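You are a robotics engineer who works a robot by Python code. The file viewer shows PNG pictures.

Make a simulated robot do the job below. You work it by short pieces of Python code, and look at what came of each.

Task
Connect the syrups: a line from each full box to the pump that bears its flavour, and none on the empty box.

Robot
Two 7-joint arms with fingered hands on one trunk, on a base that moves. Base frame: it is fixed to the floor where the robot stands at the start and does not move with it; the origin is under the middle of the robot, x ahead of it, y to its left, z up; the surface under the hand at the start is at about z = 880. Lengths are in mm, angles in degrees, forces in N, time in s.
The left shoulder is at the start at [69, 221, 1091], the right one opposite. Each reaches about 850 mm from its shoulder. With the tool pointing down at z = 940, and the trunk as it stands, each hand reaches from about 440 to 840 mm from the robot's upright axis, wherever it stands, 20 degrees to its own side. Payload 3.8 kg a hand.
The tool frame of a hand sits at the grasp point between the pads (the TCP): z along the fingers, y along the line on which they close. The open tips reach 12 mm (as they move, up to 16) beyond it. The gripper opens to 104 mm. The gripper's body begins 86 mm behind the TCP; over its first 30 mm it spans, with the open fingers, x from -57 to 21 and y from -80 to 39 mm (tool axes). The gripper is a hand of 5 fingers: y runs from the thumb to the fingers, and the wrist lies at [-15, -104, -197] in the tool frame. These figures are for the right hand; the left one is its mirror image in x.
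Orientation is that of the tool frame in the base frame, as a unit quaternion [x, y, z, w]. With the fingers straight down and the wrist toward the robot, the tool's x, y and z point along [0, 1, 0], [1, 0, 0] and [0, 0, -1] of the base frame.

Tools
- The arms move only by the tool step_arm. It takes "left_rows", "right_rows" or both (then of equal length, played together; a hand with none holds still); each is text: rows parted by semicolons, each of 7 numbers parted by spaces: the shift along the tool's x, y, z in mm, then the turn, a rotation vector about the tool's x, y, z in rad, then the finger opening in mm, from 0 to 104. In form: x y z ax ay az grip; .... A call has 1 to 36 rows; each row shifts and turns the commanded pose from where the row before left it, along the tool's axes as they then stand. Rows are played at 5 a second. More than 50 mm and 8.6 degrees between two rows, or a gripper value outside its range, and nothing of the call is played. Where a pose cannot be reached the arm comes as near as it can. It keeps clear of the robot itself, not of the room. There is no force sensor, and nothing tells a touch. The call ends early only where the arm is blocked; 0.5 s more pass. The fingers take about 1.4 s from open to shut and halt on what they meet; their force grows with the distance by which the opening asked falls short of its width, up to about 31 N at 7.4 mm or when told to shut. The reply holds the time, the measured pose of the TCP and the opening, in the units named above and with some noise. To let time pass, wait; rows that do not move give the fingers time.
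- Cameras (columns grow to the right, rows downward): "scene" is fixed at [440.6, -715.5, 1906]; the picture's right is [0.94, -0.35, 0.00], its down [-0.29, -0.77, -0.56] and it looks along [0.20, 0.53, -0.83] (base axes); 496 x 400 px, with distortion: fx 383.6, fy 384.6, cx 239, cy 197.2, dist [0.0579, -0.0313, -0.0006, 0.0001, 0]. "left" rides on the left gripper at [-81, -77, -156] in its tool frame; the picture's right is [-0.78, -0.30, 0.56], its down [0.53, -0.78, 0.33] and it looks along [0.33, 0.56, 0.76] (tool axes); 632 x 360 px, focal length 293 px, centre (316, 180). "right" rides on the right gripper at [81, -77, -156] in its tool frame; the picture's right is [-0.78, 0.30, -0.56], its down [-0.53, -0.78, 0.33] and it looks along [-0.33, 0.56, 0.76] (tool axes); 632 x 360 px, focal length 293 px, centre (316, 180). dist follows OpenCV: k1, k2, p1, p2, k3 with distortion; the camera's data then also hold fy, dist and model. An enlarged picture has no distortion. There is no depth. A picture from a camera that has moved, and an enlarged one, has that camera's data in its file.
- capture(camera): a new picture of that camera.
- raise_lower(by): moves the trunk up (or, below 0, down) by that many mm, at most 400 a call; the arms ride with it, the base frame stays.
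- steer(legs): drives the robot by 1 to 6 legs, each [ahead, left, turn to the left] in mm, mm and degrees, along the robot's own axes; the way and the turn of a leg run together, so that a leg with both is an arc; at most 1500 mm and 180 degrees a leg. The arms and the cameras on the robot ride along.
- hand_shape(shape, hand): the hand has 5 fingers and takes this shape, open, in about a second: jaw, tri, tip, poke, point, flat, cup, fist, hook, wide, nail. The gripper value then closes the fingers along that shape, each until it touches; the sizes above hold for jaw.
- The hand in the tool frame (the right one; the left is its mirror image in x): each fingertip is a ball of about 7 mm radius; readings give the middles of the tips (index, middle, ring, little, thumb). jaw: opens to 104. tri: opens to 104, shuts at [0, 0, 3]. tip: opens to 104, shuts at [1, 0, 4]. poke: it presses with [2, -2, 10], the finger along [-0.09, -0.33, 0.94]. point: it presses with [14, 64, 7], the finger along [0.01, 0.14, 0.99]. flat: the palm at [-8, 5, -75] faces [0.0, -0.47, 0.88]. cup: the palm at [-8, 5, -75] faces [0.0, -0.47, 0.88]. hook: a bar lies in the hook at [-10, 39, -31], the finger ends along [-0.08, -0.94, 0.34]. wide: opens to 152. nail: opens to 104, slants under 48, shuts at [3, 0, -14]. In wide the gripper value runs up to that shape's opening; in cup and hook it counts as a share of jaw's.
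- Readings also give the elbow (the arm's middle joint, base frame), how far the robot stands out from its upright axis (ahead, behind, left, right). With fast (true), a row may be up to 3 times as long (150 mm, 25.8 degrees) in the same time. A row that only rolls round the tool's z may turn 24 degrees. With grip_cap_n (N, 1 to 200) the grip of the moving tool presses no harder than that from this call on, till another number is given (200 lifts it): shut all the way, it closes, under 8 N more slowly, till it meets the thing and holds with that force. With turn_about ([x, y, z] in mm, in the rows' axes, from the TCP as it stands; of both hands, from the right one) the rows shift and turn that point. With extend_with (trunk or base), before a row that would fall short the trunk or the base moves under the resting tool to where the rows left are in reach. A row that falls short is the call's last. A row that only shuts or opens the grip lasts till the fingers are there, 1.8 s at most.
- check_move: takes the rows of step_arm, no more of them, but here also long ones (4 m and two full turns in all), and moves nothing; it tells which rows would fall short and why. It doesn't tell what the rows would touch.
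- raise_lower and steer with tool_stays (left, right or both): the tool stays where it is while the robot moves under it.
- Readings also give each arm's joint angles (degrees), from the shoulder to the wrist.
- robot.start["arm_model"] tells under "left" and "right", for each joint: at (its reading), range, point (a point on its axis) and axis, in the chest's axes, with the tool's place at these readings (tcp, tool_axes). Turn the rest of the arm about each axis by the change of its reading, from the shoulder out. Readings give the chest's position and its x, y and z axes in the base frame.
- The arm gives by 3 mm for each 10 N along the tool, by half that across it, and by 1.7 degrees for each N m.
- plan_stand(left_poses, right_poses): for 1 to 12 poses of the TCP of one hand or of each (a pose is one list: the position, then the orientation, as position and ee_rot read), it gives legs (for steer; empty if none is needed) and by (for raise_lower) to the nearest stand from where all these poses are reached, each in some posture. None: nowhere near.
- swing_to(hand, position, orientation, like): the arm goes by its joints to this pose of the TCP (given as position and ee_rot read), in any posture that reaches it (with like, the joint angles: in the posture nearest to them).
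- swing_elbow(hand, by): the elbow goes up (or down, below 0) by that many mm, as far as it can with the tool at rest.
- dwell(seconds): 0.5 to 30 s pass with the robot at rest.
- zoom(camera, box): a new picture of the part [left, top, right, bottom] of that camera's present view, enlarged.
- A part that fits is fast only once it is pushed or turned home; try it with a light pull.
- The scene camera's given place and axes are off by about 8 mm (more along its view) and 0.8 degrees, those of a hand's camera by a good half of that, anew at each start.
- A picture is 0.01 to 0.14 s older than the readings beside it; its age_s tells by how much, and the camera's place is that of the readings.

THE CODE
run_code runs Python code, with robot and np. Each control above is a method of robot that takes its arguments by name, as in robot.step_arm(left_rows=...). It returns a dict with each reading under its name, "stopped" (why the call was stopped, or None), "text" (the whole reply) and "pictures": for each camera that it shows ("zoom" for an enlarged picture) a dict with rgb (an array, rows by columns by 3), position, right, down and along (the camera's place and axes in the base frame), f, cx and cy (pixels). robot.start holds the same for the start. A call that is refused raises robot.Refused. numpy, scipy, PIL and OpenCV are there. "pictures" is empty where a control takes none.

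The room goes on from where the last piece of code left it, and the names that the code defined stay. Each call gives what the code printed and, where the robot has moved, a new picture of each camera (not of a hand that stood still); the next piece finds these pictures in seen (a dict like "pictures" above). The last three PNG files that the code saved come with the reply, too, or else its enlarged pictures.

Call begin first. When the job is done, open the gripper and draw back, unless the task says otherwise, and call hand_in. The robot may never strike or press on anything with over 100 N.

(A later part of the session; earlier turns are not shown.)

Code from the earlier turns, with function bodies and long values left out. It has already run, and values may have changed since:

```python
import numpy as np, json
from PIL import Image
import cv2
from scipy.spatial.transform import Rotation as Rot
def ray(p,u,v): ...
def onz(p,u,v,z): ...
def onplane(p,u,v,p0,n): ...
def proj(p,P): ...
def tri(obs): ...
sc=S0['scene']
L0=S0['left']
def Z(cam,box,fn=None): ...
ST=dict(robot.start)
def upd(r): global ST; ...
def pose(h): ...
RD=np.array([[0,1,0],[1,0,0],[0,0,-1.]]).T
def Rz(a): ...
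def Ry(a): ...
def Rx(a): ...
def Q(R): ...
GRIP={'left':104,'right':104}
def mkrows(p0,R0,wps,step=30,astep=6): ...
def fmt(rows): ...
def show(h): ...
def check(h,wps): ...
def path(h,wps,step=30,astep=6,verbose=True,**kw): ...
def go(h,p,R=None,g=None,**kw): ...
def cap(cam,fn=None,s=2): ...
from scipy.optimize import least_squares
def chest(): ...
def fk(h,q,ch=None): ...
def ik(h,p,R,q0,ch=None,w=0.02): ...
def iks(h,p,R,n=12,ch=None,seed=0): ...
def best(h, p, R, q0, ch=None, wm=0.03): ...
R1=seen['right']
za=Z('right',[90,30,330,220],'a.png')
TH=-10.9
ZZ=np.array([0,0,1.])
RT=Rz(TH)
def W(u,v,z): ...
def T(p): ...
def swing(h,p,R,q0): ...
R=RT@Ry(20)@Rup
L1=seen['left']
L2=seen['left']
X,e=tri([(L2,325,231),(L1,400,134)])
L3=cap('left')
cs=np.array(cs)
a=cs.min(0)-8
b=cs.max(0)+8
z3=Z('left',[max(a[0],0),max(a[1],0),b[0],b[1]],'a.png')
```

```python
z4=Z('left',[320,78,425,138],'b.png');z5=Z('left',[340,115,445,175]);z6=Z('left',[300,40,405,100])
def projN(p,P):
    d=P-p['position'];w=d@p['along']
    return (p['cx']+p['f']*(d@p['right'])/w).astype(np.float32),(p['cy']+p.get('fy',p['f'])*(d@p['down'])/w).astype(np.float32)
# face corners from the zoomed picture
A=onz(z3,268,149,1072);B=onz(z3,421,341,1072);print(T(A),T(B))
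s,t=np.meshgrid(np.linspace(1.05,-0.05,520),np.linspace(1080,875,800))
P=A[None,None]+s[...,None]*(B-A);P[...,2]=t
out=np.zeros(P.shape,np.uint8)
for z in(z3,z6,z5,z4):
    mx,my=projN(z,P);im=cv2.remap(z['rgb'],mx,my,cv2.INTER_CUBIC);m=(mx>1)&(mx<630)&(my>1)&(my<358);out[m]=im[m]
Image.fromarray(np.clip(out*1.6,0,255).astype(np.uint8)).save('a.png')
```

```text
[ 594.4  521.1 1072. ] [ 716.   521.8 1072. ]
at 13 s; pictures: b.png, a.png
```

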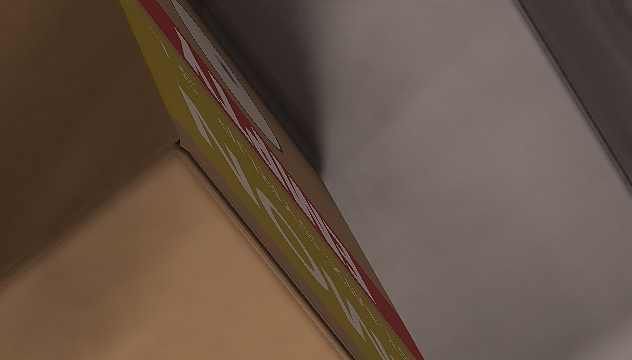

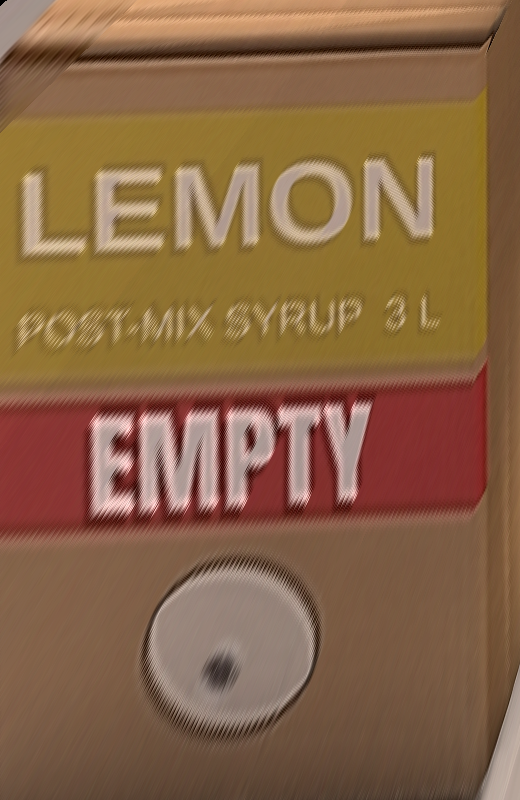

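```python
path('left',[(W(600,400,1200),R),(W(600,250,1280),R)])
Rl=RT@Ry(-10)@RD
swing('left',W(690,300,1230),Rl,[120,35,-60,70,80,-100,38])
```

```text
err [-1.3  0.5 -0.6] 0.1
left p [ 635.1  132.5 1279.4] x [-0.19, -0.98, 0.0] y [-0.34, 0.06, -0.94] z [0.92, -0.18, -0.34] w 103.9 elb [287.2, 326.4, 1255.9] q [137.5, 27.2, -82.2, 66.7, -86.5, 95.8, 31.2] t 15.3
plan [126.6   9.  -62.1  22.5  67.8 -77.6   2. ] 0.1 [ 276.1  298.7 1228.2]
left p [ 734.8  163.9 1230.9] x [0.19, 0.98, 0.0] y [0.97, -0.19, 0.17] z [0.17, -0.03, -0.98] w 103.9 elb [327.4, 242.2, 1227.2] q [126.4, 9.4, -61.8, 23.3, 67.7, -77.8, 2.0] t 20.3
at 20 s; pictures: scene, left
```

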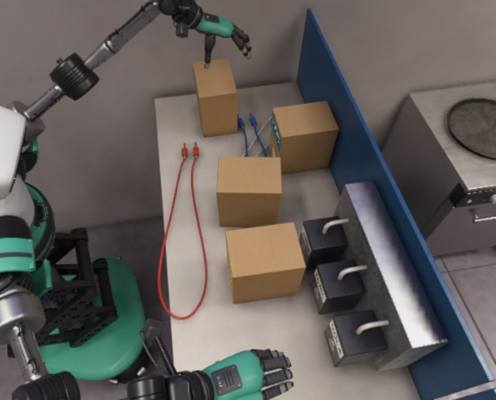

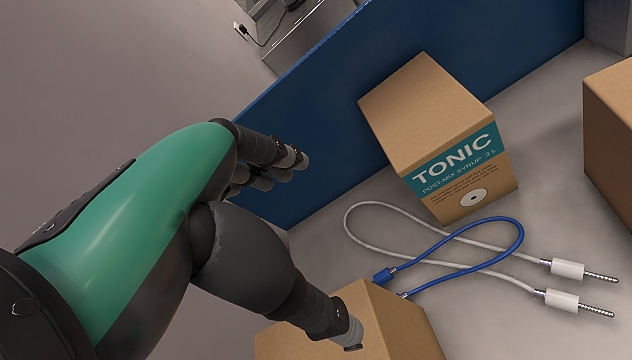

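```python
L4=seen['left']
z=Z('left',[330,170,632,330],'b.png')
def trace(p,px,z): return np.array([T(onz(p,u,v,z)) for u,v in px])
def plen(P): return np.linalg.norm(np.diff(P,axis=0),axis=1).sum()
white=trace(L4,[(540,262),(520,255),(490,247),(460,238),(430,226),(400,210),(375,202),(357,204),(346,214),(345,226),(354,239),(375,249),(410,257),(450,264),(485,271),(510,279),(533,291)],884)
blue=trace(L4,[(397,269),(420,257),(445,240),(470,225),(495,218),(513,220),(521,230),(519,243),(505,255),(480,266),(450,276),(428,285),(408,294)],888)
red=trace(sc,[(x/2.5,y/2.5) for x,y in[(459,395),(442,470),(425,550),(407,630),(398,700),(402,750),(420,785),(450,797),(480,788),(505,750),(516,700),(512,630),(498,560),(485,490),(484,440),(490,395)]],884)
print('white',plen(white),white[[0,-1]],'blue',plen(blue),blue[[0,-1]],'red',plen(red),red[[0,-1]])
for n,(u,v) in dict(w1tip=(619,280),w1f=(584,273),w1b=(552,266),w2tip=(613,315),w2f=(577,305),w2b=(546,297)).items(): print(n,T(onz(L4,u,v,891)))
boxes=dict(lemon=[(576,-268),(549,-390),(718,-422),(742,-307)],cola=[(635,-36),(593,-148),(750,-212),(794,-99)],tonic=[(857,91),(832,-30),(1003,-59),(1027,57)],empty=[(690,395),(657,222),(778,200),(808,372)])
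BX={k:np.array([T([x,y,0])[:2] for x,y in v]) for k,v in boxes.items()}
for k in BX: print(k,BX[k].round().tolist())
PI={k:T(v) for k,v in dict(cola=(737,-575,916),tonic=(761,-445,916),lemon=(786,-316,916)).items()};print(PI)
def drawmap(extra=[],fn='a.png'):
    im=np.full((1240,720,3),255,np.uint8)
    f=lambda p:(int(round(p[0]-350)),int(round(620-p[1])))
    for u in range(400,1051,100): cv2.line(im,f((u,620)),f((u,-620)),(230,230,230));cv2.putText(im,str(u),(u-365,12),0,0.4,(0,0,0))
    for v in range(-600,601,100): cv2.line(im,f((350,v)),f((1070,v)),(230,230,230));cv2.putText(im,str(v),(0,624-v),0,0.4,(0,0,0))
    cv2.rectangle(im,f((443,588)),f((1010,-600)),(0,0,0))
    for k,b in BX.items(): cv2.polylines(im,[np.array([f(p) for p in b])],True,(160,100,30),2);cv2.putText(im,k,f(b.mean(0)-[20,0]),0,0.5,(0,0,0))
    for k,p in PI.items(): cv2.rectangle(im,f(p[:2]+[0,45]),f(p[:2]+[90,-45]),(0,0,0),2);cv2.circle(im,f(p),4,(0,0,0),-1);cv2.putText(im,k,f(p[:2]+[15,0]),0,0.5,(0,0,0))
    for P,c in extra: cv2.polylines(im,[np.array([f(p) for p in P])],False,c,3)
    Image.fromarray(np.rot90(im).copy()).save(fn)
drawmap([(white,(150,150,150)),(blue,(0,0,255)),(red,(255,0,0))])
```

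```text
white 720.3899678868457 [[716.4 175.5 884. ]
 [688.4 204.  884. ]] blue 413.0957719805359 [[793.4 359.3 888. ]
 [749.  358.8 888. ]] red 1167.4618962222798 [[524.2 257.2 884. ]
 [566.3 250.1 884. ]]
w1tip [665.2 123.1 891. ]
w1f [684.4 145.4 891. ]
w1b [704.7 168.  891. ]
w2tip [636.9 151.9 891. ]
w2f [656.9 174.1 891. ]
w2b [675.7 196.1 891. ]
lemon [[616.0, -154.0], [613.0, -279.0], [785.0, -279.0], [787.0, -161.0]]
cola [[630.0, 85.0], [610.0, -33.0], [777.0, -66.0], [798.0, 53.0]]
tonic [[824.0, 251.0], [823.0, 128.0], [996.0, 132.0], [998.0, 250.0]]
empty [[603.0, 518.0], [603.0, 342.0], [726.0, 344.0], [723.0, 518.0]]
{'cola': array([ 832.4, -425.3,  916. ]), 'tonic': array([ 831.4, -293.1,  916. ]), 'lemon': array([ 831.6, -161.7,  916. ])}
at 20 s; pictures: b.png, a.png
```

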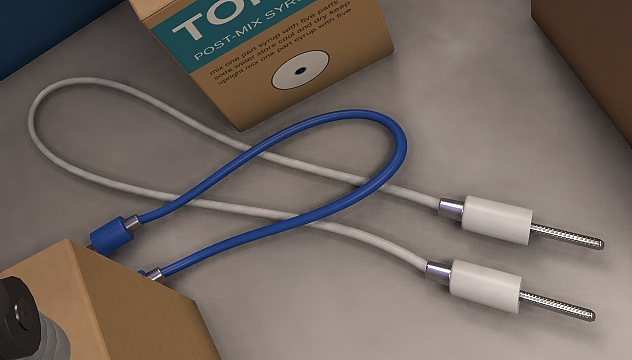

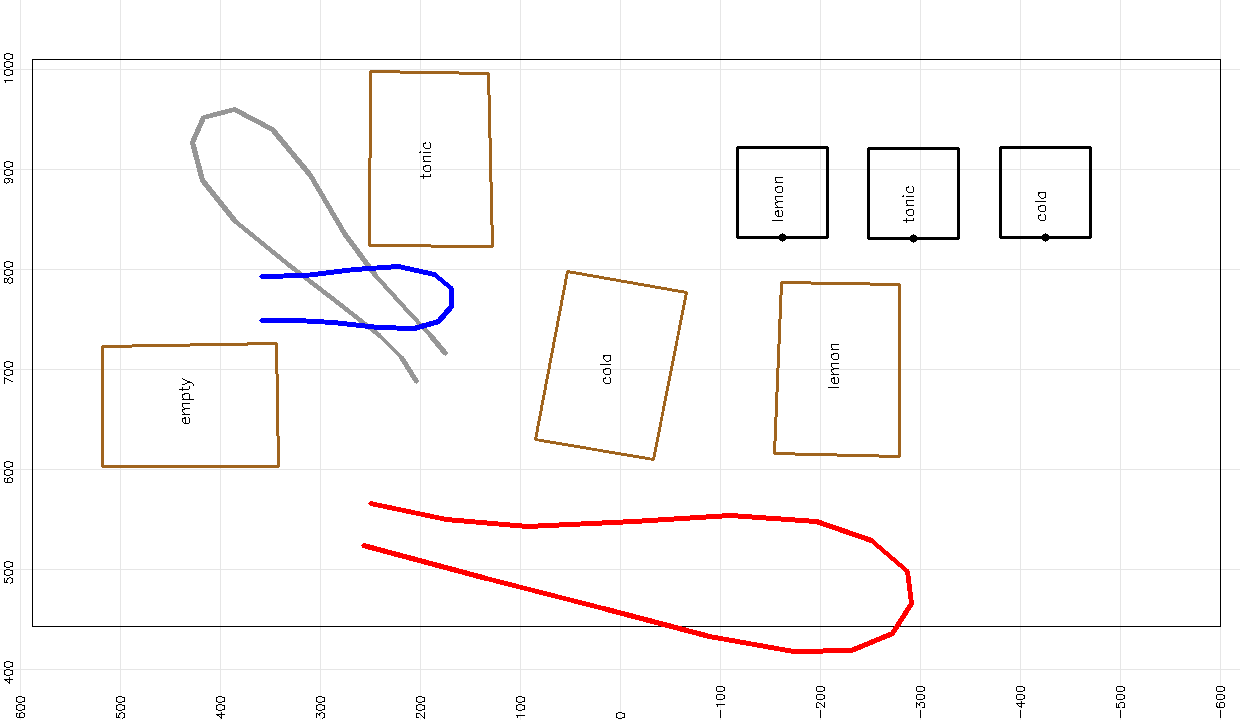

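```python
go('left',W(520,330,1260),Rl)
go('right',W(560,-330,1280),RT@RD)
ims=[]
for sh in('jaw','tri','tip'):
    upd(robot.hand_shape(shape=sh,hand='right'))
    for g in(45,18):
        GRIP['right']=g
        upd(robot.step_arm(right_rows=f'0 0 0 0 0 0 {g}'))
        print(sh,g,ST['right_width'],ST['right_fingertips'])
    p,Rr=pose('right');c=proj(sc,p+Rr@np.array([0,-50,-100]))
    ims.append(Z('scene',[c[0]-100,c[1]-90,c[0]+100,min(400,c[1]+70)])['rgb'])
Image.fromarray(np.hstack(ims)).save('a.png')
```

```text
err [-0.1 -0.   0. ] 0.2
left p [ 572.9  225.7 1260. ] x [0.19, 0.98, -0.0] y [0.97, -0.18, 0.17] z [0.17, -0.03, -0.98] w 103.9 elb [280.9, 400.6, 1177.8] q [119.9, 42.5, -52.5, 81.5, 73.3, -98.9, 23.6] t 22.6
err [-0.9  0.6  2.2] 0.3
right p [ 486.6 -429.3 1282.2] x [0.19, 0.98, 0.0] y [0.98, -0.19, -0.0] z [-0.0, 0.0, -1.0] w 103.7 elb [213.4, -450.4, 1197.0] q [131.8, 56.7, -56.9, 71.3, 69.8, -115.8, 16.5] t 25.1
jaw 45 45.2 [[6.6, 29.2, 3.2], [-11.1, 30.5, 3.3], [-27.5, 28.7, 0.8], [-41.8, 33.4, -12.4], [-0.5, -31.0, 2.7]]
jaw 18 19.9 [[6.2, 15.1, 3.9], [-10.8, 15.9, 3.9], [-26.8, 15.3, 0.0], [-43.1, 19.7, -11.5], [-0.1, -16.3, 1.7]]
tri 45 44.2 [[7.8, 28.6, 4.7], [-8.7, 29.1, 3.4], [-25.4, -6.2, -55.2], [-36.3, -7.5, -61.8], [-0.7, -29.9, 2.6]]
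tri 18 16.0 [[9.5, 14.1, 4.3], [-8.9, 15.5, 4.0], [-25.7, -7.4, -55.8], [-36.4, -8.3, -62.1], [0.3, -13.7, 3.6]]
tip 45 43.6 [[-0.1, 29.1, 3.8], [-9.7, -4.4, -47.1], [-25.3, -7.3, -55.6], [-36.8, -7.9, -61.6], [-0.4, -30.1, 2.7]]
tip 18 15.1 [[1.7, 6.9, 1.9], [-9.6, -4.1, -48.7], [-24.4, -6.6, -57.3], [-35.2, -7.6, -63.5], [0.8, -8.0, 0.4]]
at 37 s; pictures: scene, right, left, a.png
```

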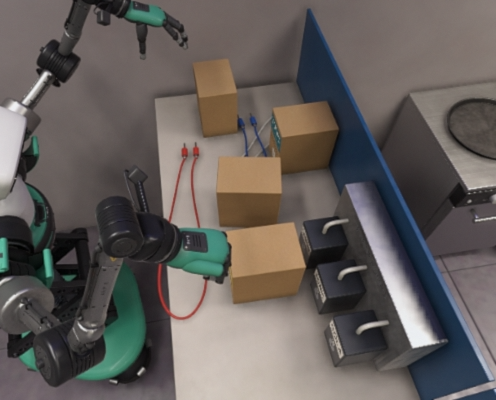

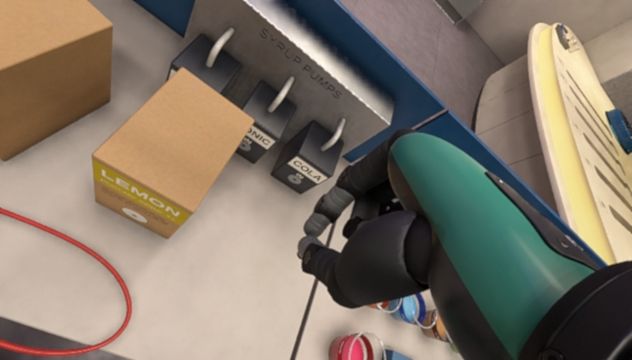

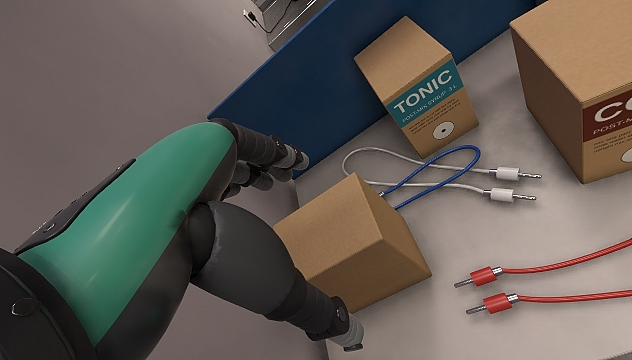

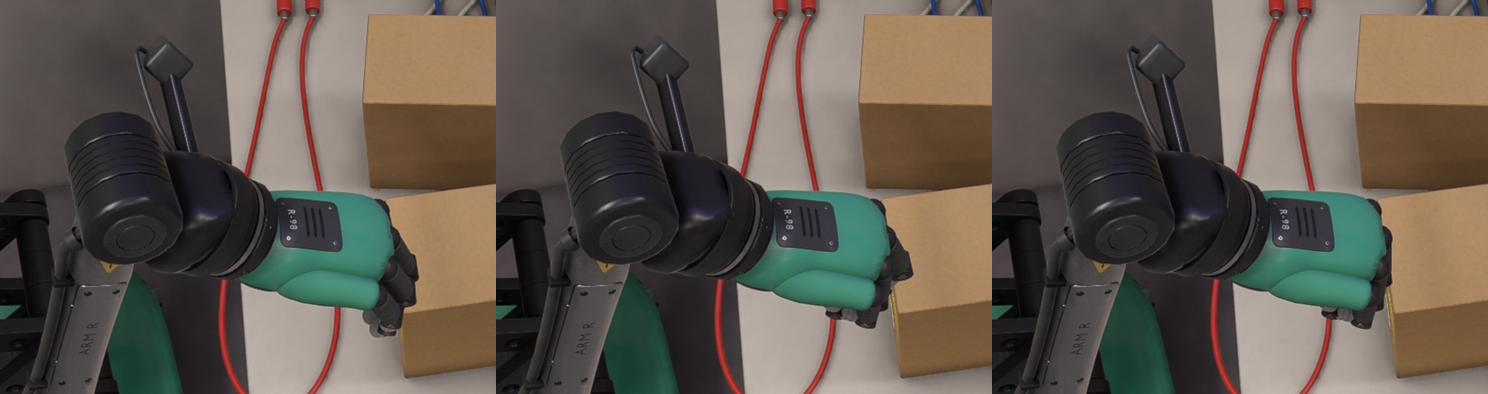

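```python
R2=seen['right'];L5=seen['left'];sc2=seen['scene']
print('base front', T(onz(sc2,146,330,250)),T(onz(sc2,130,270,250)),T(onz(sc2,147,360,80)), T(onz(L2,105,10,200)))
print('seam',T(onz(R1,305,200,880)),T(onz(R1,228,355,880)))
print(tri([(R2,296,179),(za,353,284)]))
upd(robot.hand_shape(shape='jaw',hand='right'))
print(ST['chest position'],ST['chest axes'])
r=upd(robot.raise_lower(by=100));print(r['text'])
```

```text
base front [ 259.6 -108.1  250. ] [195.6 175.  250. ] [ 228.7 -186.3   80. ] [232.8 -42.1 200. ]
seam [ 961.5 -574.9  880. ] [ 620.6 -578.7  880. ]
(array([ 733.2, -573.1,  921.6]), [1.0, 1.0])
[30.1, -1.0, 1098.8] [[0.9786, 0.0, -0.2056], [0.0, 1.0, 0.0001], [0.2056, 0.0, 0.9786]]
time_s: 40.1
left_position: [572.8, 224.3, 1358.5]
left_ee_rot: [0.767, 0.635, 0.052, 0.069]
left_width: 103.9
left_shape: jaw
left_fingertips: [[-6.6, 58.1, 3.0], [11.3, 58.9, 3.9], [27.1, 60.4, -0.6], [43.2, 56.8, -19.6], [-0.4, -59.0, 1.8]]
left_joint angles: [100.9, 29.8, -31.6, 75.6, 53.2, -106.1, 14.9]
left_elbow: [292.1, 353.8, 1254.9]
right_position: [487.8, -430.7, 1380.9]
right_ee_rot: [0.771, 0.637, 0.001, -0.003]
right_width: 95.7
right_shape: jaw
right_fingertips: [[5.6, 59.8, 2.6], [-11.4, 59.2, 3.4], [-26.8, 60.5, 0.8], [-44.0, 57.2, -18.8], [0.6, -60.3, 0.6]]
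right_joint angles: [117.5, 51.4, -47.5, 66.4, 60.9, -115.1, 12.9]
right_elbow: [210.6, -432.7, 1297.0]
trunk travel left (down, up): [-275.0, 181.0]
robot x, y, heading: [-1.1, 1.1, -0.0]
stands out: [647.0, 316.0, 428.0, 502.0]
chest position: [-4.9, -1.1, 1205.0]
chest axes: [[0.9962, 0.0, -0.0869], [0.0, 1.0, 0.0002], [0.0869, -0.0002, 0.9962]]
at 40 s; pictures: scene, right, left
```

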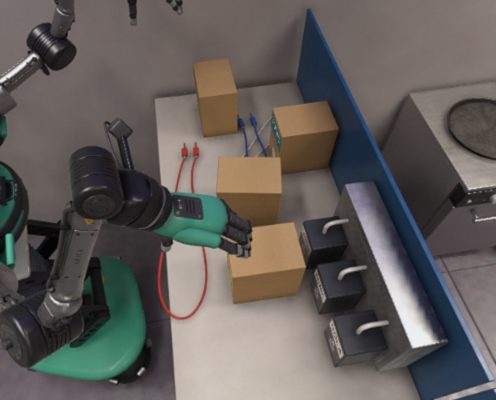

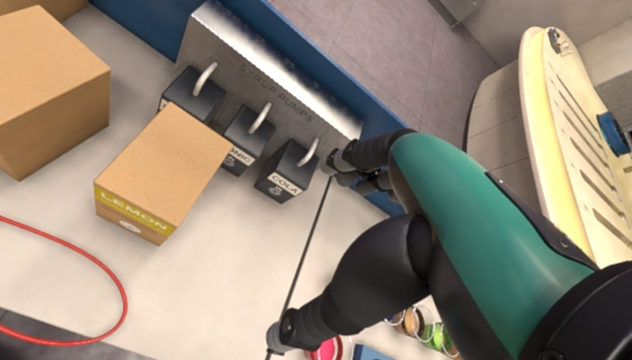

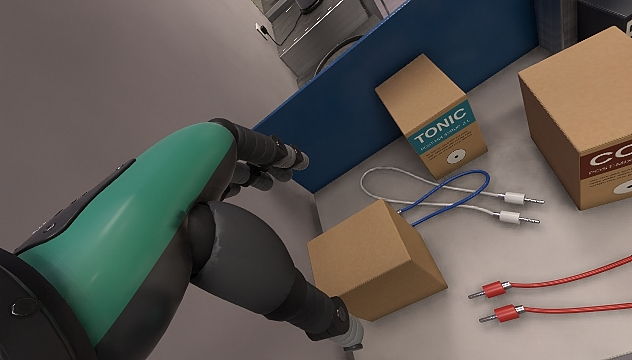

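```python
def base(): 
    x,y,h=ST['robot x, y, heading'];return T([x,y,0])[:2],h-TH
def drive(u,v,turn_to=0,**kw):
    x,y,h=ST['robot x, y, heading']
    dh=TH+turn_to-h
    legs=[]
    if abs(dh)>0.7: legs.append([0,0,float(dh)]);h=h+dh
    d=Rz(h).T@(W(u,v,0)-np.array([x,y,0]))
    legs.append([float(d[0]),float(d[1]),0])
    r=upd(robot.steer(legs=legs,**kw));print('base',base(),r['stopped'],ST['stands out']);return r
drive(110,-170)
show('left');show('right')
```

```text
base (array([ 113.9, -164.9]), 0.40000000000000036) None [645.0, 381.0, 429.0, 501.0]
left p [ 683.8  -68.3 1359.7] x [0.36, 0.93, -0.0] y [0.92, -0.36, 0.17] z [0.16, -0.07, -0.98] w 103.9 elb [433.7, 110.1, 1256.6] q [101.1, 29.8, -31.7, 75.6, 53.3, -106.1, 14.9] t 45.0
right p [ 479.8 -696.1 1381.5] x [0.37, 0.93, 0.0] y [0.93, -0.37, -0.0] z [-0.0, 0.0, -1.0] w 95.7 elb [207.3, -650.7, 1299.0] q [117.7, 51.3, -47.6, 66.3, 60.8, -115.0, 12.7] t 45.0
at 45 s; pictures: scene, right, left
```

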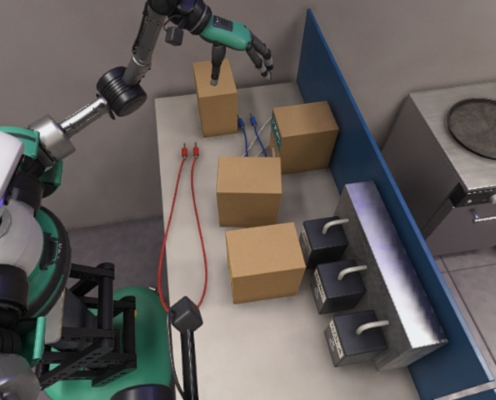

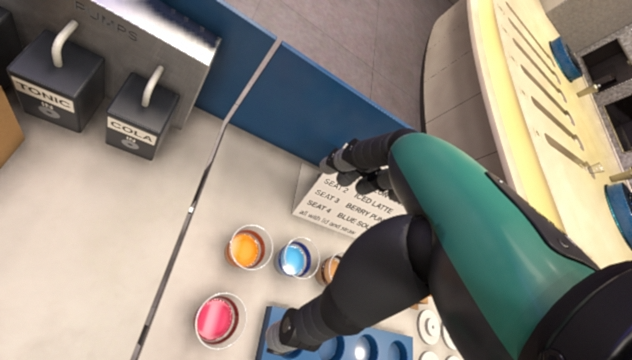

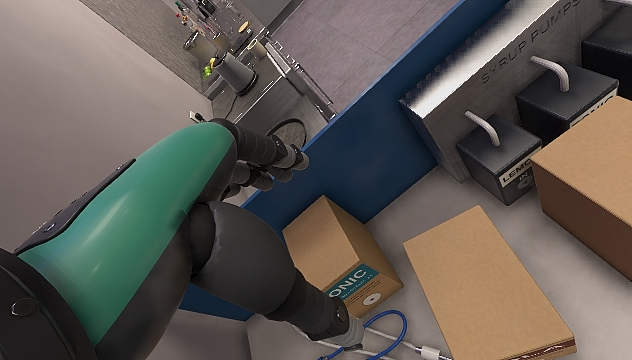

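```python
for z in(1100,1130,1160): print(z,T(onz(sc,412,346,z)),T(onz(sc,346,184,z)),T(onz(sc,447,342,z)))
print('cups',T(onz(seen['right'],220,320,990)),T(onz(seen['right'],249,247,990)))
for i in range(4):
    r=robot.capture(camera='right');p=r['pictures']['right'];print(np.round(p['position'],2).tolist(),np.round(p['along'],4).tolist(),[k for k in r.keys()][:8])
def seg(a,b,r1,r2=None,n=None):
    a=np.array(a,float);b=np.array(b,float);r2=r1 if r2 is None else r2
    n=n or max(2,int(np.linalg.norm(b-a)/(0.7*min(r1,r2)))+1)
    return [np.r_[a+(b-a)*t,r1+(r2-r1)*t] for t in np.linspace(0,1,n)]
def handmodel(h,g=20):
    S=[];y=g/2+6
    for x in(9,-9): S+=seg((x,y,4),(x,y+22,-22),7.5,9.5)+seg((x,y+22,-22),(x*1.2,26,-68),9.5,11)
    S+=seg((-28,22,-68),(-27,22,-30),10)+seg((-46,15,-72),(-42,14,-40),10)
    S+=seg((0,-y,3),(0,-y-16,-25),7.5,11)+seg((0,-y-16,-25),(0,-42,-60),11,19)+seg((0,-42,-60),(-3,-45,-90),19,22)
    for x in(0,-17,-35): S+=seg((x,15,-85),(x,-45,-125),23,26)
    S+=seg((-15,-55,-135),(-15,-104,-197),38,42)
    S+=[np.array([85,-84,-165,24.])]+seg((20,-95,-185),(81,-84,-165),10)
    S=np.array(S)
    if h=='left': S[:,0]*=-1
    return S
OBS={}
def setbox(name,c,half,yaw=0): OBS[name]=(np.array(c,float),np.array(half,float),yaw)
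setbox('table',(726,0,830),(284,2000,50))
setbox('lemon',(700,-219,975),(86,61,96));setbox('cola',(704,10,975),(86,61,96),-10.5);setbox('tonic',(910,190,975),(87,61,96));setbox('empty',(660,434,975),(63,89,96))
for k,p in PI.items():
    setbox('p'+k,(880,p[1],942),(48,46,62));setbox('h'+k,(905,p[1],1025),(35,8,28))
setbox('rack',(972,-290,1005),(38,210,125));setbox('panel',(1020,0,1030),(10,2000,152));setbox('wall',(500,688,1000),(1500,100,1500));setbox('cups',(720,-900,950),(260,270,70))
def sdist(P):
    out={}
    for k,(c,hf,yaw) in OBS.items():
        d=np.abs((P[:,:3]-c)@Rz(yaw))-hf
        out[k]=np.linalg.norm(np.maximum(d,0),axis=1)+np.minimum(d.max(1),0)-P[:,3]
    return out
def clear(h,p,R,q=None,g=20,ch=None,lim=25):
    S=handmodel(h,g);P=np.c_[(S[:,:3]@R.T+p)@RT,S[:,3]];n=len(P)
    if q is not None:
        pts=fk(h,q,ch)[2]@RT
        j6=pts[5]
        A=np.array(seg(pts[1],pts[3],55,62)+seg(pts[3],j6,45,40)+[np.r_[pts[3],75],np.r_[j6,62]])
        P=np.vstack([P,A])
    o=sdist(P)
    return {k:(int(d.min()),('hand',S[d.argmin(),:3].round().tolist()) if d.argmin()<n else 'arm') for k,d in o.items() if d.min()<lim}
def RH(h,head,lean=0,roll=0,rev=False):
    # pin heading (deg from +u), lean = hand tilts back from the pin tip, roll = hand rights itself about the pin axis
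    s=1 if h=='right' else -1
    R0=np.array([[s,0,0],[0,-s,0],[0,0,-1.]]).T
    return RT@Rz(head)@Rx(s*roll)@Ry(-lean)@R0
R=RH('right',0,25,20);print(np.round(T(R@np.array([-15,-104,-197]))),np.round(T(RH('right',0,25,0)@np.array([-15,-104,-197]))),np.round(T(RH('left',0,25,20)@np.array([15,-104,-197]))))
```

```text
1100 [ 938.8 -489.5 1100. ] [ 940.2  -86.5 1100. ] [1010.1 -493.3 1100. ]
1130 [ 925.  -494.4 1130. ] [ 926.3 -106.3 1130. ] [ 993.6 -498.  1130. ]
1160 [ 911.2 -499.2 1160. ] [ 912.5 -126.1 1160. ] [ 977.2 -502.6 1160. ]
cups [ 553.6 -669.9  990. ] [ 685.5 -686.3  990. ]
[437.2, -592.3, 1537.9] [0.395, -0.5135, -0.7619] ['stopped', 'text', 'taken', 'pictures']
[437.2, -592.3, 1537.9] [0.395, -0.5135, -0.7619] ['stopped', 'text', 'taken', 'pictures']
[437.2, -592.3, 1537.9] [0.3949, -0.5135, -0.7619] ['stopped', 'text', 'taken', 'pictures']
[437.2, -592.3, 1537.9] [0.3949, -0.5134, -0.7619] ['stopped', 'text', 'taken', 'pictures']
[-97.  39. 197.] [-97. 104. 172.] [-97. -39. 197.]
at 47 s; pictures: none, as the robot has not moved
```

```python
setbox('rack',(975,-290,990),(36,205,110))
PORT={'pcola':[W(830,-425,918),0],'ptonic':[W(830,-293,918),0],'plemon':[W(830,-162,918),0],'lemon':[W(614,-218,934),0],'cola':[W(616,30,934),-10.5],'tonic':[W(818,193,935),0]}
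def axes(head):
    Rr=RT@Rz(head);return Rr[:,0],Rr[:,1]
def zoomat(cam,p,P,half=53):
    c=proj(p,P);hh=half*360/632
    if not(8<c[0]<624 and 8<c[1]<352) or (P-p['position'])@p['along']<20: return None
    x=min(max(c[0],half),632-half);y=min(max(c[1],hh),360-hh)
    return Z(cam,[x-half,y-hh,x+half,y+hh])
def warp(z,P,head,half=32,res=0.2):
    n,l=axes(head);a=np.arange(-half,half+1e-6,res);s,t=np.meshgrid(a,a)
    G=P-s[...,None]*l-t[...,None]*ZZ
    mx,my=projN(z,G);return cv2.remap(z['rgb'],mx,my,cv2.INTER_LINEAR),G
def findhole(z,P,head,half=32):
    im,G=warp(z,P,head,half);g=im.astype(np.float32).mean(2)
    a=np.arange(-45,46)*0.2;r=np.hypot(*np.meshgrid(a,a))
    tp=np.clip((r-2.8)/0.8,0,1).astype(np.float32);mask=(r<9).astype(np.float32)
    m=cv2.matchTemplate(g,tp,cv2.TM_CCOEFF_NORMED,mask=mask);m[~np.isfinite(m)]=0;m[np.abs(m)>1.01]=0
    m2=cv2.matchTemplate(g,(tp-tp[mask>0].mean())*mask,cv2.TM_CCORR);m=m*(m2>0.35*m2.max())
    j,i=np.unravel_index(m.argmax(),m.shape)
    X=G[j+45,i+45];uv=proj(z,X)
    vis=im.copy();cv2.drawMarker(vis,(int(i+45),int(j+45)),(255,0,0),cv2.MARKER_CROSS,12,1)
    return uv,float(m.max()),vis
CAL={'left':[],'right':[]};VIS=[]
def survey(h,names):
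    p=cap(h)
    for n in names:
        P,hd=PORT[n];z=zoomat(h,p,P)
        if z is None: continue
        uv,s,vis=findhole(z,P,hd)
        vis=cv2.resize(vis,(160,160),interpolation=cv2.INTER_AREA);cv2.putText(vis,'%d %s %.2f'%(len(CAL[h]),n,s),(2,12),0,0.4,(0,255,0));VIS.append(vis)
        CAL[h].append((n,{k:v for k,v in z.items() if k!='rgb'},uv,s))
def sheet(fn='a.png',n=8):
    L=VIS+[np.zeros_like(VIS[0])]*(-len(VIS)%n)
    Image.fromarray(np.vstack([np.hstack(L[i:i+n]) for i in range(0,len(L),n)])).save(fn);VIS.clear()
def plan(h,wps,g=None,step=25,lim=25,q=None):
    p,R=pose(h);q=np.array(ST[h+'_joint angles'] if q is None else q);worst={}
    for w in wps:
        p1=np.array(w[0],float);R1=w[1] if len(w)>1 and w[1] is not None else R
        rv=Rot.from_matrix(R.T@R1).as_rotvec();n=int(max(1,np.linalg.norm(p1-p)/step,np.linalg.norm(rv)/0.15))
        em=0
        for t in np.linspace(0,1,n+1)[1:]:
            pp=p+(p1-p)*t;RR=R@Rot.from_rotvec(rv*t).as_matrix()
            q,e=ik(h,pp,RR,q);em=max(em,e)
            for k,v in clear(h,pp,RR,q,g=g or GRIP[h],lim=lim).items():
                if k not in worst or v[0]<worst[k][0]: worst[k]=v+(T(pp).round().tolist(),)
        print(' wp',T(p1),'q',q.round(),'e',round(em,1),'elb',T(fk(h,q)[2][3]).round());p,R=p1,R1
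    print(' near:',worst)
wps=[(W(640,-480,1180),RH('right',90,0,0)),(W(660,-480,1140),RH('right',45,10,0)),(W(640,-430,1140),RH('right',0,25,20)),(W(520,-330,1140),RH('right',0,10,0)),(W(500,-300,1160),RH('right',100,0,0))]
plan('right',wps);print(check('right',wps))
```

```text
wp [ 640. -480. 1180.] q [ 85.  64. -48. 102.  71. -92.  31.] e 0.0 elb [ 301. -638. 1195.]
 wp [ 660. -480. 1140.] q [  82.   59.  -52.  105.   52. -103.   79.] e 0.0 elb [ 322. -623. 1181.]
 wp [ 640. -430. 1140.] q [  89.   55.  -60.  107.   64. -115.  142.] e 0.0 elb [ 341. -609. 1196.]
 wp [ 520. -330. 1140.] q [ 136.   35. -109.  116.  102. -115.  163.] e 0.0 elb [ 350. -531. 1360.]
 wp [ 500. -300. 1160.] q [ 136.   63. -100.  134.   90.  -79.   63.] e 0.0 elb [ 274. -632. 1303.]
 near: {}
every row is in reach
right fingertips at the last pose, as now bent (base frame): [[493.0, -385.0, 1157.0], [493.0, -402.0, 1156.0], [494.0, -418.0, 1159.0], [490.0, -434.0, 1179.0], [374.0, -390.0, 1159.0]]
at 49 s; pictures: scene
```

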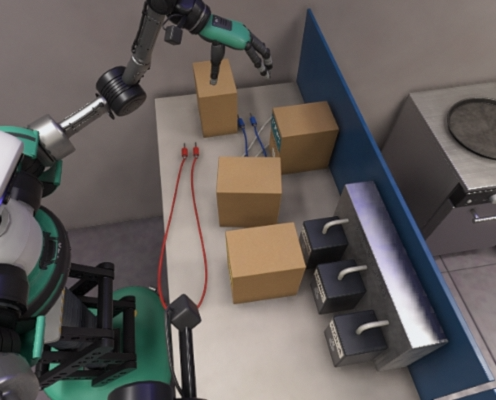

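```python
upd(robot.hand_shape(shape='tri',hand='right'));GRIP['right']=40
wps=[(W(640,-480,1180),RH('right',90,0,0)),(W(700,-480,1080),RH('right',80,0,-10)),(W(720,-470,1060),RH('right',40,10,10)),(W(700,-420,1120),RH('right',5,25,20)),(W(740,-450,1020),RH('right',5,30,25)),(W(640,-450,1140),RH('right',50,0,0)),(W(510,-330,1150),RH('right',50,0,0)),(W(500,-260,1160),RH('right',100,0,0))]
plan('right',wps,lim=35);print(check('right',wps))
```

```text
wp [ 640. -480. 1180.] q [ 85.  64. -48. 102.  71. -92.  31.] e 0.0 elb [ 302. -638. 1195.]
 wp [ 700. -480. 1080.] q [ 73.  64. -54. 105.  51. -74.  47.] e 0.0 elb [ 295. -638. 1161.]
 wp [ 720. -470. 1060.] q [ 77.  48. -54.  86.  50. -98.  79.] e 0.0 elb [ 361. -585. 1153.]
 wp [ 700. -420. 1120.] q [  77.   42.  -46.   95.   47. -114.  127.] e 0.0 elb [ 378. -565. 1151.]
 wp [ 740. -450. 1020.] q [ 65.  46. -46.  91.  44. -95. 129.] e 0.0 elb [ 350. -581. 1110.]
 wp [ 640. -450. 1140.] q [  84.   53.  -54.  106.   50. -113.   73.] e 0.0 elb [ 348. -603. 1182.]
 wp [ 510. -330. 1150.] q [ 118.   50.  -85.  128.   82. -115.  111.] e 0.0 elb [ 345. -589. 1287.]
 wp [ 500. -260. 1160.] q [115.  54. -78. 132.  83. -90.  69.] e 0.0 elb [ 333. -604. 1273.]
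 near: {}
every row is in reach
right fingertips at the last pose, as now bent (base frame): [[499.0, -344.0, 1157.0], [500.0, -361.0, 1156.0], [434.0, -376.0, 1215.0], [432.0, -387.0, 1221.0], [381.0, -350.0, 1159.0]]
at 53 s; pictures: scene
```

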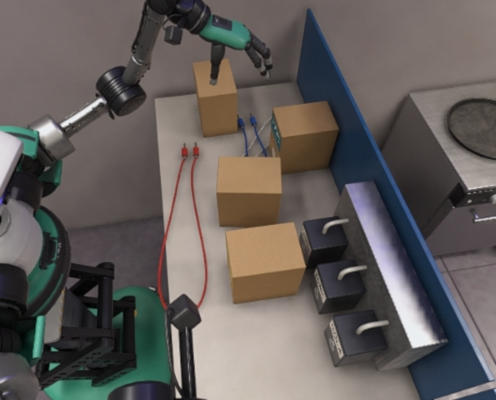

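```python
MOUNT={'left':[],'right':[]}
def addmount(h):
    c=cap(h);p,R=pose(h);MOUNT[h].append((R.T@(c['position']-p),R.T@np.c_[c['right'],c['down'],c['along']]))
for w in wps:
    path('right',[w],verbose=False);upd(robot.dwell(seconds=0.6));addmount('right')
    survey('right',['pcola','ptonic','lemon','cola'])
    print(ST['right_joint angles'],ST['chest position'])
sheet()
print(np.array([m[0] for m in MOUNT['right']]))
```

```text
[88.8, 64.7, -51.5, 101.9, 72.9, -91.7, 31.1] [76.1, -183.2, 1201.1]
err [ 0.3 -5.3 -1.1] 0.2
right p [ 596.9 -609.  1078.9] x [0.36, 0.93, 0.0] y [0.92, -0.35, 0.18] z [0.16, -0.06, -0.98] w 39.0 elb [166.5, -686.8, 1170.2] q [76.2, 65.7, -58.4, 104.9, 52.2, -72.6, 47.4] t 59.1
[76.2, 65.8, -58.4, 105.1, 52.1, -72.6, 47.4] [76.8, -183.6, 1203.6]
[81.0, 48.3, -58.7, 84.9, 52.5, -96.2, 80.1] [76.9, -182.8, 1202.7]
[84.5, 46.0, -56.6, 94.8, 54.7, -110.5, 130.9] [75.8, -182.7, 1203.9]
[72.5, 50.2, -57.8, 90.5, 50.8, -89.9, 132.3] [76.0, -182.8, 1203.5]
[91.7, 54.6, -63.0, 105.1, 54.9, -109.7, 76.3] [76.0, -182.3, 1203.8]
err [-3.9 -1.8 -1.6] 0.2
right p [ 434.5 -422.3 1148.4] x [0.78, 0.63, -0.0] y [0.63, -0.78, 0.0] z [-0.0, -0.0, -1.0] w 39.0 elb [213.9, -644.1, 1299.2] q [123.5, 50.5, -90.1, 128.8, 83.7, -112.0, 111.3] t 73.2
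[123.5, 50.4, -90.1, 128.7, 83.7, -112.0, 111.3] [75.9, -182.4, 1204.1]
err [ 3.4  2.7 -0.1] 0.4
right p [ 445.2 -347.2 1159.9] x [0.01, 1.0, 0.01] y [1.0, -0.01, -0.0] z [0.0, 0.01, -1.0] w 39.0 elb [201.9, -654.6, 1291.8] q [122.2, 54.1, -85.8, 131.1, 85.3, -85.0, 68.8] t 76.0
[122.2, 54.2, -85.8, 131.3, 85.2, -84.9, 69.1] [75.5, -182.4, 1205.2]
[[  82.   -78.2 -155.8]
 [  82.2  -78.1 -156.4]
 [  82.4  -78.  -154.3]
 [  80.8  -79.  -156.5]
 [  80.5  -78.5 -154.8]
 [  81.9  -78.1 -155.6]
 [  81.8  -78.2 -155.4]
 [  83.   -77.9 -155.8]]
at 77 s; pictures: scene, right, a.png
```

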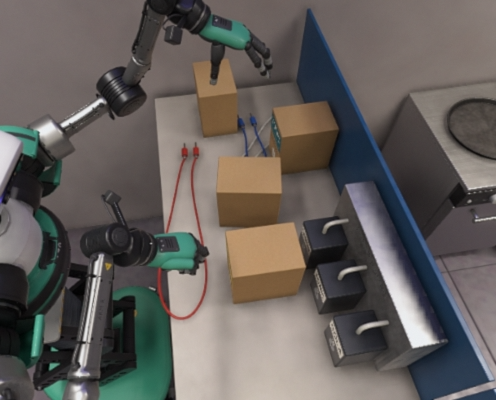

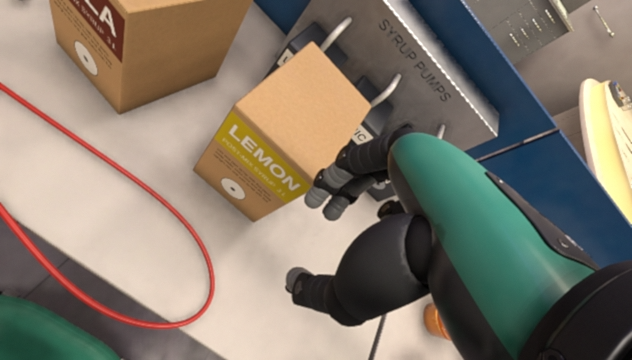

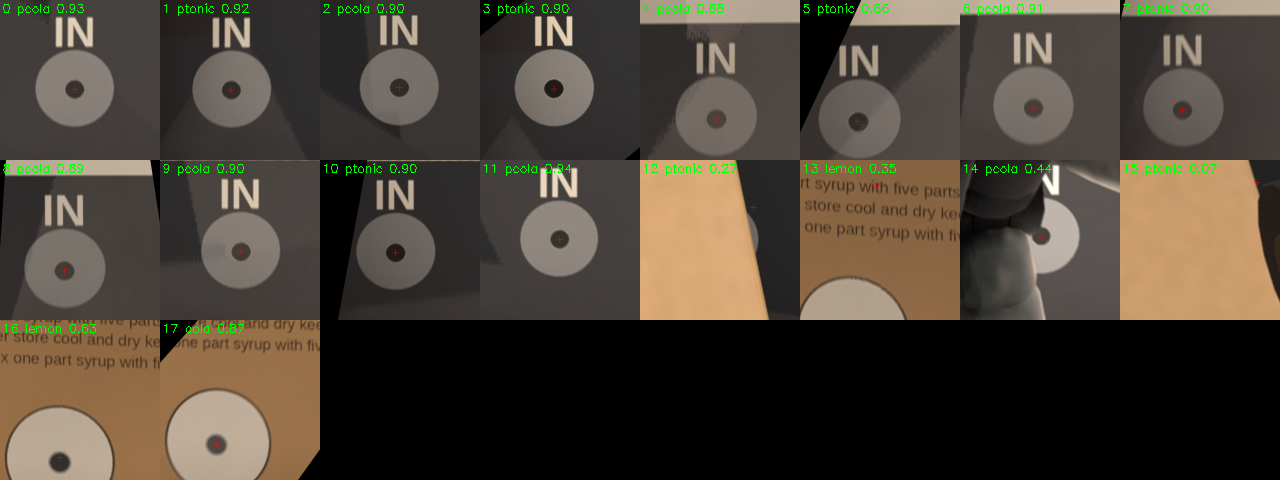

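```python
COR={'left':np.zeros(6),'right':np.zeros(6)}
def corr(h,p,x=None):
    x=COR[h] if x is None else x
    C=np.c_[p['right'],p['down'],p['along']];C2=C@Rot.from_rotvec(x[3:6]/1000).as_matrix()
    q=dict(p);q['position']=p['position']+C@x[:3];q['right'],q['down'],q['along']=C2.T;return q
BAD={'left':set(),'right':{12,13,14,15,16,17}}
def fit(verbose=True):
    obs=[(h,i)+o for h in CAL for i,o in enumerate(CAL[h]) if i not in BAD[h]]
    names=sorted({o[2] for o in obs});x0=np.r_[COR['left'],COR['right'],np.concatenate([PORT[n][0] for n in names])]
    def f(x):
        r=[]
        for h,i,n,z,uv,s in obs:
            X=x[12+3*names.index(n):][:3];c=corr(h,z,x[:6] if h=='left' else x[6:12])
            r+=list((proj(c,X)-uv)/z['f']*((X-c['position'])@c['along'])/0.25)
        return np.r_[r,x[0:3]/4,x[3:6]/8,x[6:9]/4,x[9:12]/8,(x[12:]-x0[12:])/30]
    s=least_squares(f,x0,loss='soft_l1');x=s.x
    sd=np.sqrt(np.diag(np.linalg.inv(s.jac.T@s.jac)))
    COR['left']=x[:6];COR['right']=x[6:12]
    for k,n in enumerate(names): PORT[n][0]=x[12+3*k:][:3];print(n,T(PORT[n][0]),sd[12+3*k:][:3])
    print('L',x[:6],sd[:6],'R',x[6:12],sd[6:12])
    if verbose: print('res',[(o[0][0],o[1],round(float(np.hypot(*s.fun[2*k:2*k+2])*0.25),2)) for k,o in enumerate(obs)])
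fit()
```

```text
pcola [ 824.4 -422.9  926. ] [0.8 0.3 1.6]
ptonic [ 824.3 -293.8  927.1] [0.9 0.7 1.9]
L [0. 0. 0. 0. 0. 0.] [4. 4. 4. 8. 8. 8.] R [-1.7 -2.6 -0.3 -3.7  5.7  2.1] [1.1 1.1 1.2 2.  2.7 3.6]
res [('r', 0, 0.19), ('r', 1, 0.84), ('r', 2, 0.46), ('r', 3, 0.9), ('r', 4, 0.62), ('r', 5, 0.49), ('r', 6, 0.26), ('r', 7, 0.2), ('r', 8, 0.26), ('r', 9, 0.92), ('r', 10, 0.64), ('r', 11, 0.17)]
at 77 s; pictures: none, as the robot has not moved
```

```python
PORT['lemon'][0]=W(607,-216,930);PORT['cola'][0]=W(610,30,932);PORT['plemon'][0]=W(824,-163,926)
def survey(h,names):
    p=corr(h,cap(h))
    for n in names:
        P,hd=PORT[n];z=zoomat(h,p,P)
        if z is None: continue
        uv,s,vis=findhole(corr(h,z),P,hd)
        vis=cv2.resize(vis,(160,160),interpolation=cv2.INTER_AREA);cv2.putText(vis,'%s%d %s %.2f'%(h[0],len(CAL[h]),n,s),(2,12),0,0.4,(0,255,0));VIS.append(vis)
        if s<0.6: BAD[h].add(len(CAL[h]))
        CAL[h].append((n,{k:v for k,v in z.items() if k!='rgb'},uv,s))
survey('right',['lemon','cola'])
wr=[(W(520,-200,1080),RH('right',100,0,0)),(W(520,-250,1060),RH('right',60,10,10)),(W(530,-230,1120),RH('right',20,20,20)),(W(520,-330,1200),RH('right',90,0,0))]
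plan('right',wr,lim=35);print(check('right',wr))
wl=[(W(620,100,1200),RH('left',-90,0,0)),(W(680,200,1120),RH('left',-60,10,10)),(W(720,200,1110),RH('left',-10,25,20)),(W(520,100,1150),RH('left',-40,10,0)),(W(520,60,1080),RH('left',-100,0,0)),(W(530,30,1120),RH('left',-20,20,20)),(W(600,100,1250),RH('left',-90,0,0))]
plan('left',wl,lim=35);print(check('left',wl))
sheet()
```

```text
wp [ 520. -200. 1080.] q [115.  42. -94. 129.  71. -80.  81.] e 0.0 elb [ 373. -559. 1280.]
 wp [ 520. -250. 1060.] q [112.  47. -95. 129.  76. -91. 116.] e 0.0 elb [ 361. -578. 1266.]
 wp [ 530. -230. 1120.] q [ 116.   39.  -89.  122.   89. -102.  160.] e 0.0 elb [ 378. -545. 1293.]
 wp [ 520. -330. 1200.] q [123.  62. -81. 127.  87. -93.  65.] e 0.0 elb [ 293. -628. 1283.]
 near: {}
every row is in reach
right fingertips at the last pose, as now bent (base frame): [[475.0, -420.0, 1197.0], [472.0, -436.0, 1198.0], [436.0, -445.0, 1257.0], [433.0, -457.0, 1264.0], [420.0, -417.0, 1199.0]]
 wp [ 620.  100. 1200.] q [  73.   45.  -25.  106.   56. -111.   31.] e 0.0 elb [ 355.  256. 1147.]
 wp [ 680.  200. 1120.] q [  66.   48.  -24.   88.   48. -105.   45.] e 0.0 elb [ 340.  264. 1126.]
 wp [ 720.  200. 1110.] q [  64.   39.  -21.   85.   31. -111.   97.] e 0.0 elb [ 363.  232. 1106.]
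 wp [ 520.  100. 1150.] q [  95.   69.  -61.  133.   69. -115.  104.] e 0.0 elb [ 274.  321. 1216.]
 wp [ 520.   60. 1080.] q [ 86.  82. -64. 137.  75. -76.  46.] e 0.0 elb [ 217.  342. 1203.]
 wp [ 530.   30. 1120.] q [  92.   62.  -62.  129.   79. -112.  140.] e 0.0 elb [ 309.  301. 1206.]
 wp [ 600.  100. 1250.] q [ 104.   60.  -58.  104.   78. -100.   39.] e 0.0 elb [ 311.  296. 1244.]
 near: {'cola': (29, ('hand', [-9.0, 76.0, -18.0]), [520.0, 60.0, 1080.0])}
every row is in reach
left fingertips at the last pose, as now bent (base frame): [[663.0, -33.0, 1246.0], [667.0, -17.0, 1245.0], [671.0, -1.0, 1249.0], [671.0, 15.0, 1268.0], [549.0, -5.0, 1247.0]]
at 77 s; pictures: scene, a.png
```

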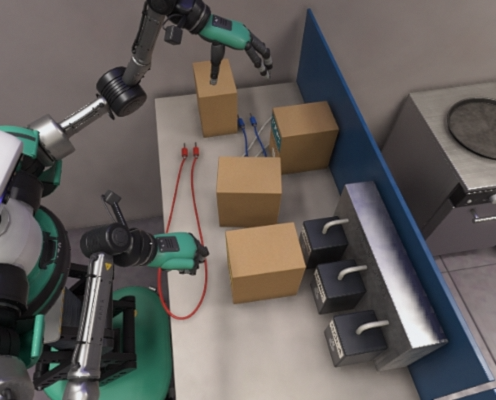

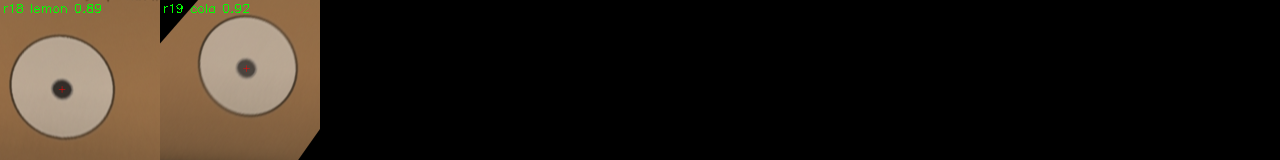

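```python
for w in wr:
    path('right',[w],verbose=False);upd(robot.dwell(seconds=1));addmount('right')
    survey('right',['lemon','cola'] if w is not wr[-1] else ['lemon','pcola'])
upd(robot.hand_shape(shape='tri',hand='left'));GRIP['left']=40
for k,w in enumerate(wl):
    path('left',[w],verbose=False);upd(robot.dwell(seconds=1));addmount('left')
    survey('left',['tonic','cola','lemon','plemon'] if k>=3 else ['tonic','plemon'])
sheet()
```

```text
at 115 s; pictures: scene, right, left, a.png
```

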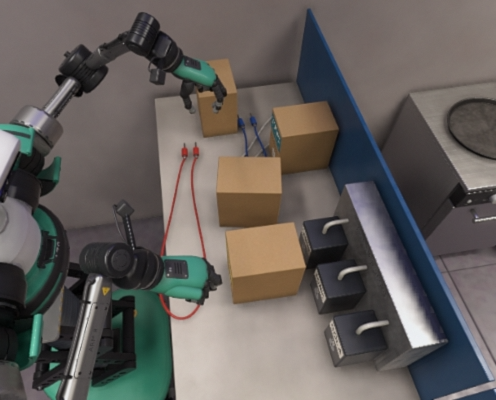

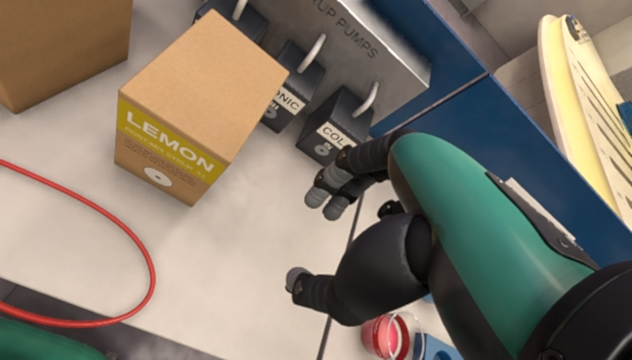

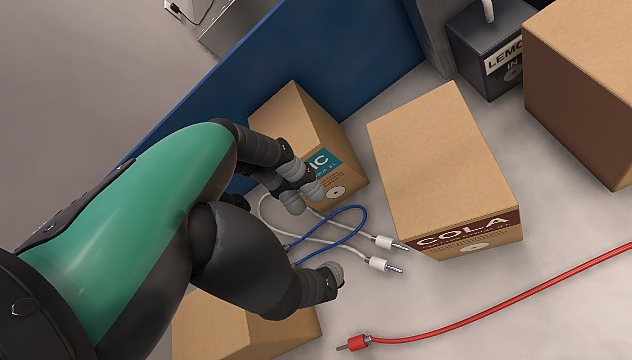

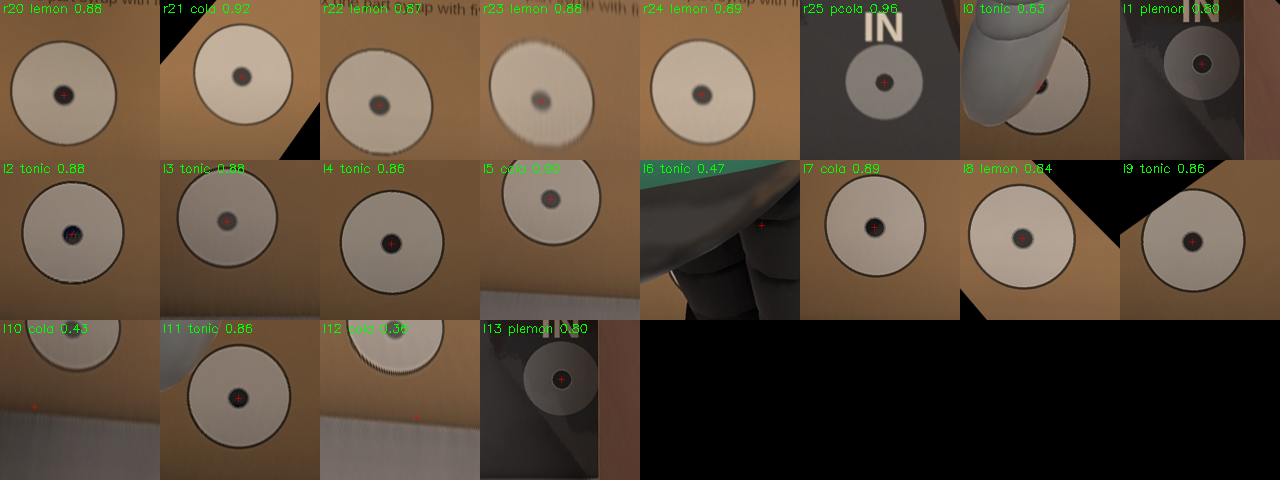

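```python
BAD['left']|={0};fit()
for h in MOUNT: print(h,np.array([m[0] for m in MOUNT[h]]).mean(0),np.array([m[0] for m in MOUNT[h]]).std(0))
print([(i,o[0]) for i,o in enumerate(CAL['right'])])
```

```text
cola [615.4  34.3 924.9] [0.5 0.3 1.3]
lemon [ 605.9 -208.8  927.4] [0.5 0.3 1.3]
pcola [ 824.3 -423.1  926.4] [0.6 0.2 1.2]
plemon [ 830.  -168.   918.5] [ 5.7  5.2 10.1]
ptonic [ 824.2 -293.7  927.4] [0.8 0.5 1.4]
tonic [820.9 197.1 926.6] [0.7 0.3 1.9]
L [ 0.6  0.8  0.8 -2.3  0.7  3. ] [0.9 1.2 1.5 2.6 2.6 2.1] R [-0.4 -3.5 -0.4 -4.9  3.2  0.2] [0.8 0.7 0.9 1.6 1.5 1.7]
res [('l', 1, 0.32), ('l', 2, 0.64), ('l', 3, 0.62), ('l', 4, 0.62), ('l', 5, 0.17), ('l', 7, 0.18), ('l', 8, 0.21), ('l', 9, 1.16), ('l', 11, 0.1), ('l', 13, 0.32), ('r', 0, 0.63), ('r', 1, 1.09), ('r', 2, 0.17), ('r', 3, 0.71), ('r', 4, 0.66), ('r', 5, 0.46), ('r', 6, 0.32), ('r', 7, 0.44), ('r', 8, 0.42), ('r', 9, 0.77), ('r', 10, 0.58), ('r', 11, 0.93), ('r', 18, 0.63), ('r', 19, 0.13), ('r', 20, 0.35), ('r', 21, 0.32), ('r', 22, 1.63), ('r', 23, 0.14), ('r', 24, 0.35), ('r', 25, 1.11)]
left [ -81.4  -76.9 -156.3] [0.7 0.9 0.6]
right [  81.7  -78.2 -155.4] [0.9 0.5 0.8]
[(0, 'pcola'), (1, 'ptonic'), (2, 'pcola'), (3, 'ptonic'), (4, 'pcola'), (5, 'ptonic'), (6, 'pcola'), (7, 'ptonic'), (8, 'pcola'), (9, 'pcola'), (10, 'ptonic'), (11, 'pcola'), (12, 'ptonic'), (13, 'lemon'), (14, 'pcola'), (15, 'ptonic'), (16, 'lemon'), (17, 'cola'), (18, 'lemon'), (19, 'cola'), (20, 'lemon'), (21, 'cola'), (22, 'lemon'), (23, 'lemon'), (24, 'lemon'), (25, 'pcola')]
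at 115 s; pictures: none, as the robot has not moved
```

```python
R3=corr('right',seen['right']);L6=corr('left',seen['left']);R2c=corr('right',R2)
zz=corr('right',Z('right',[20,0,380,215],'a.png'))
print('NL',tri([(R3,118,93),(R2c,93,156)]))
upd(robot.hand_shape(shape='wide',hand='right'));print(ST['right_width'],ST['right_fingertips'])
for g in(152,135,120):
    upd(robot.step_arm(right_rows=f'0 0 0 0 0 0 {g}'));print(g,ST['right_width'],ST['right_fingertips'])
upd(robot.step_arm(right_rows='0 0 0 0 0 0 152'));GRIP['right']=152
```

```text
NL (array([ 576.9, -257.5, 1053.2]), [0.2, 0.2])
151.2 [[5.7, 81.0, -13.4], [-11.6, 81.2, -12.1], [-28.4, 77.4, -13.2], [-47.8, 68.5, -28.9], [-0.6, -83.0, -13.7]]
152 151.9 [[6.1, 81.7, -14.6], [-11.2, 83.0, -13.6], [-28.1, 84.5, -17.0], [-44.7, 77.2, -36.7], [-0.4, -83.7, -16.1]]
135 134.3 [[5.6, 73.6, -7.4], [-11.4, 73.6, -6.0], [-27.8, 75.9, -10.2], [-44.1, 70.1, -30.9], [0.1, -73.9, -7.4]]
120 118.6 [[6.2, 65.4, -2.1], [-11.0, 66.2, -0.2], [-28.4, 68.0, -3.9], [-44.0, 63.7, -24.4], [0.1, -66.6, -1.5]]
at 120 s; pictures: scene, right, a.png
```

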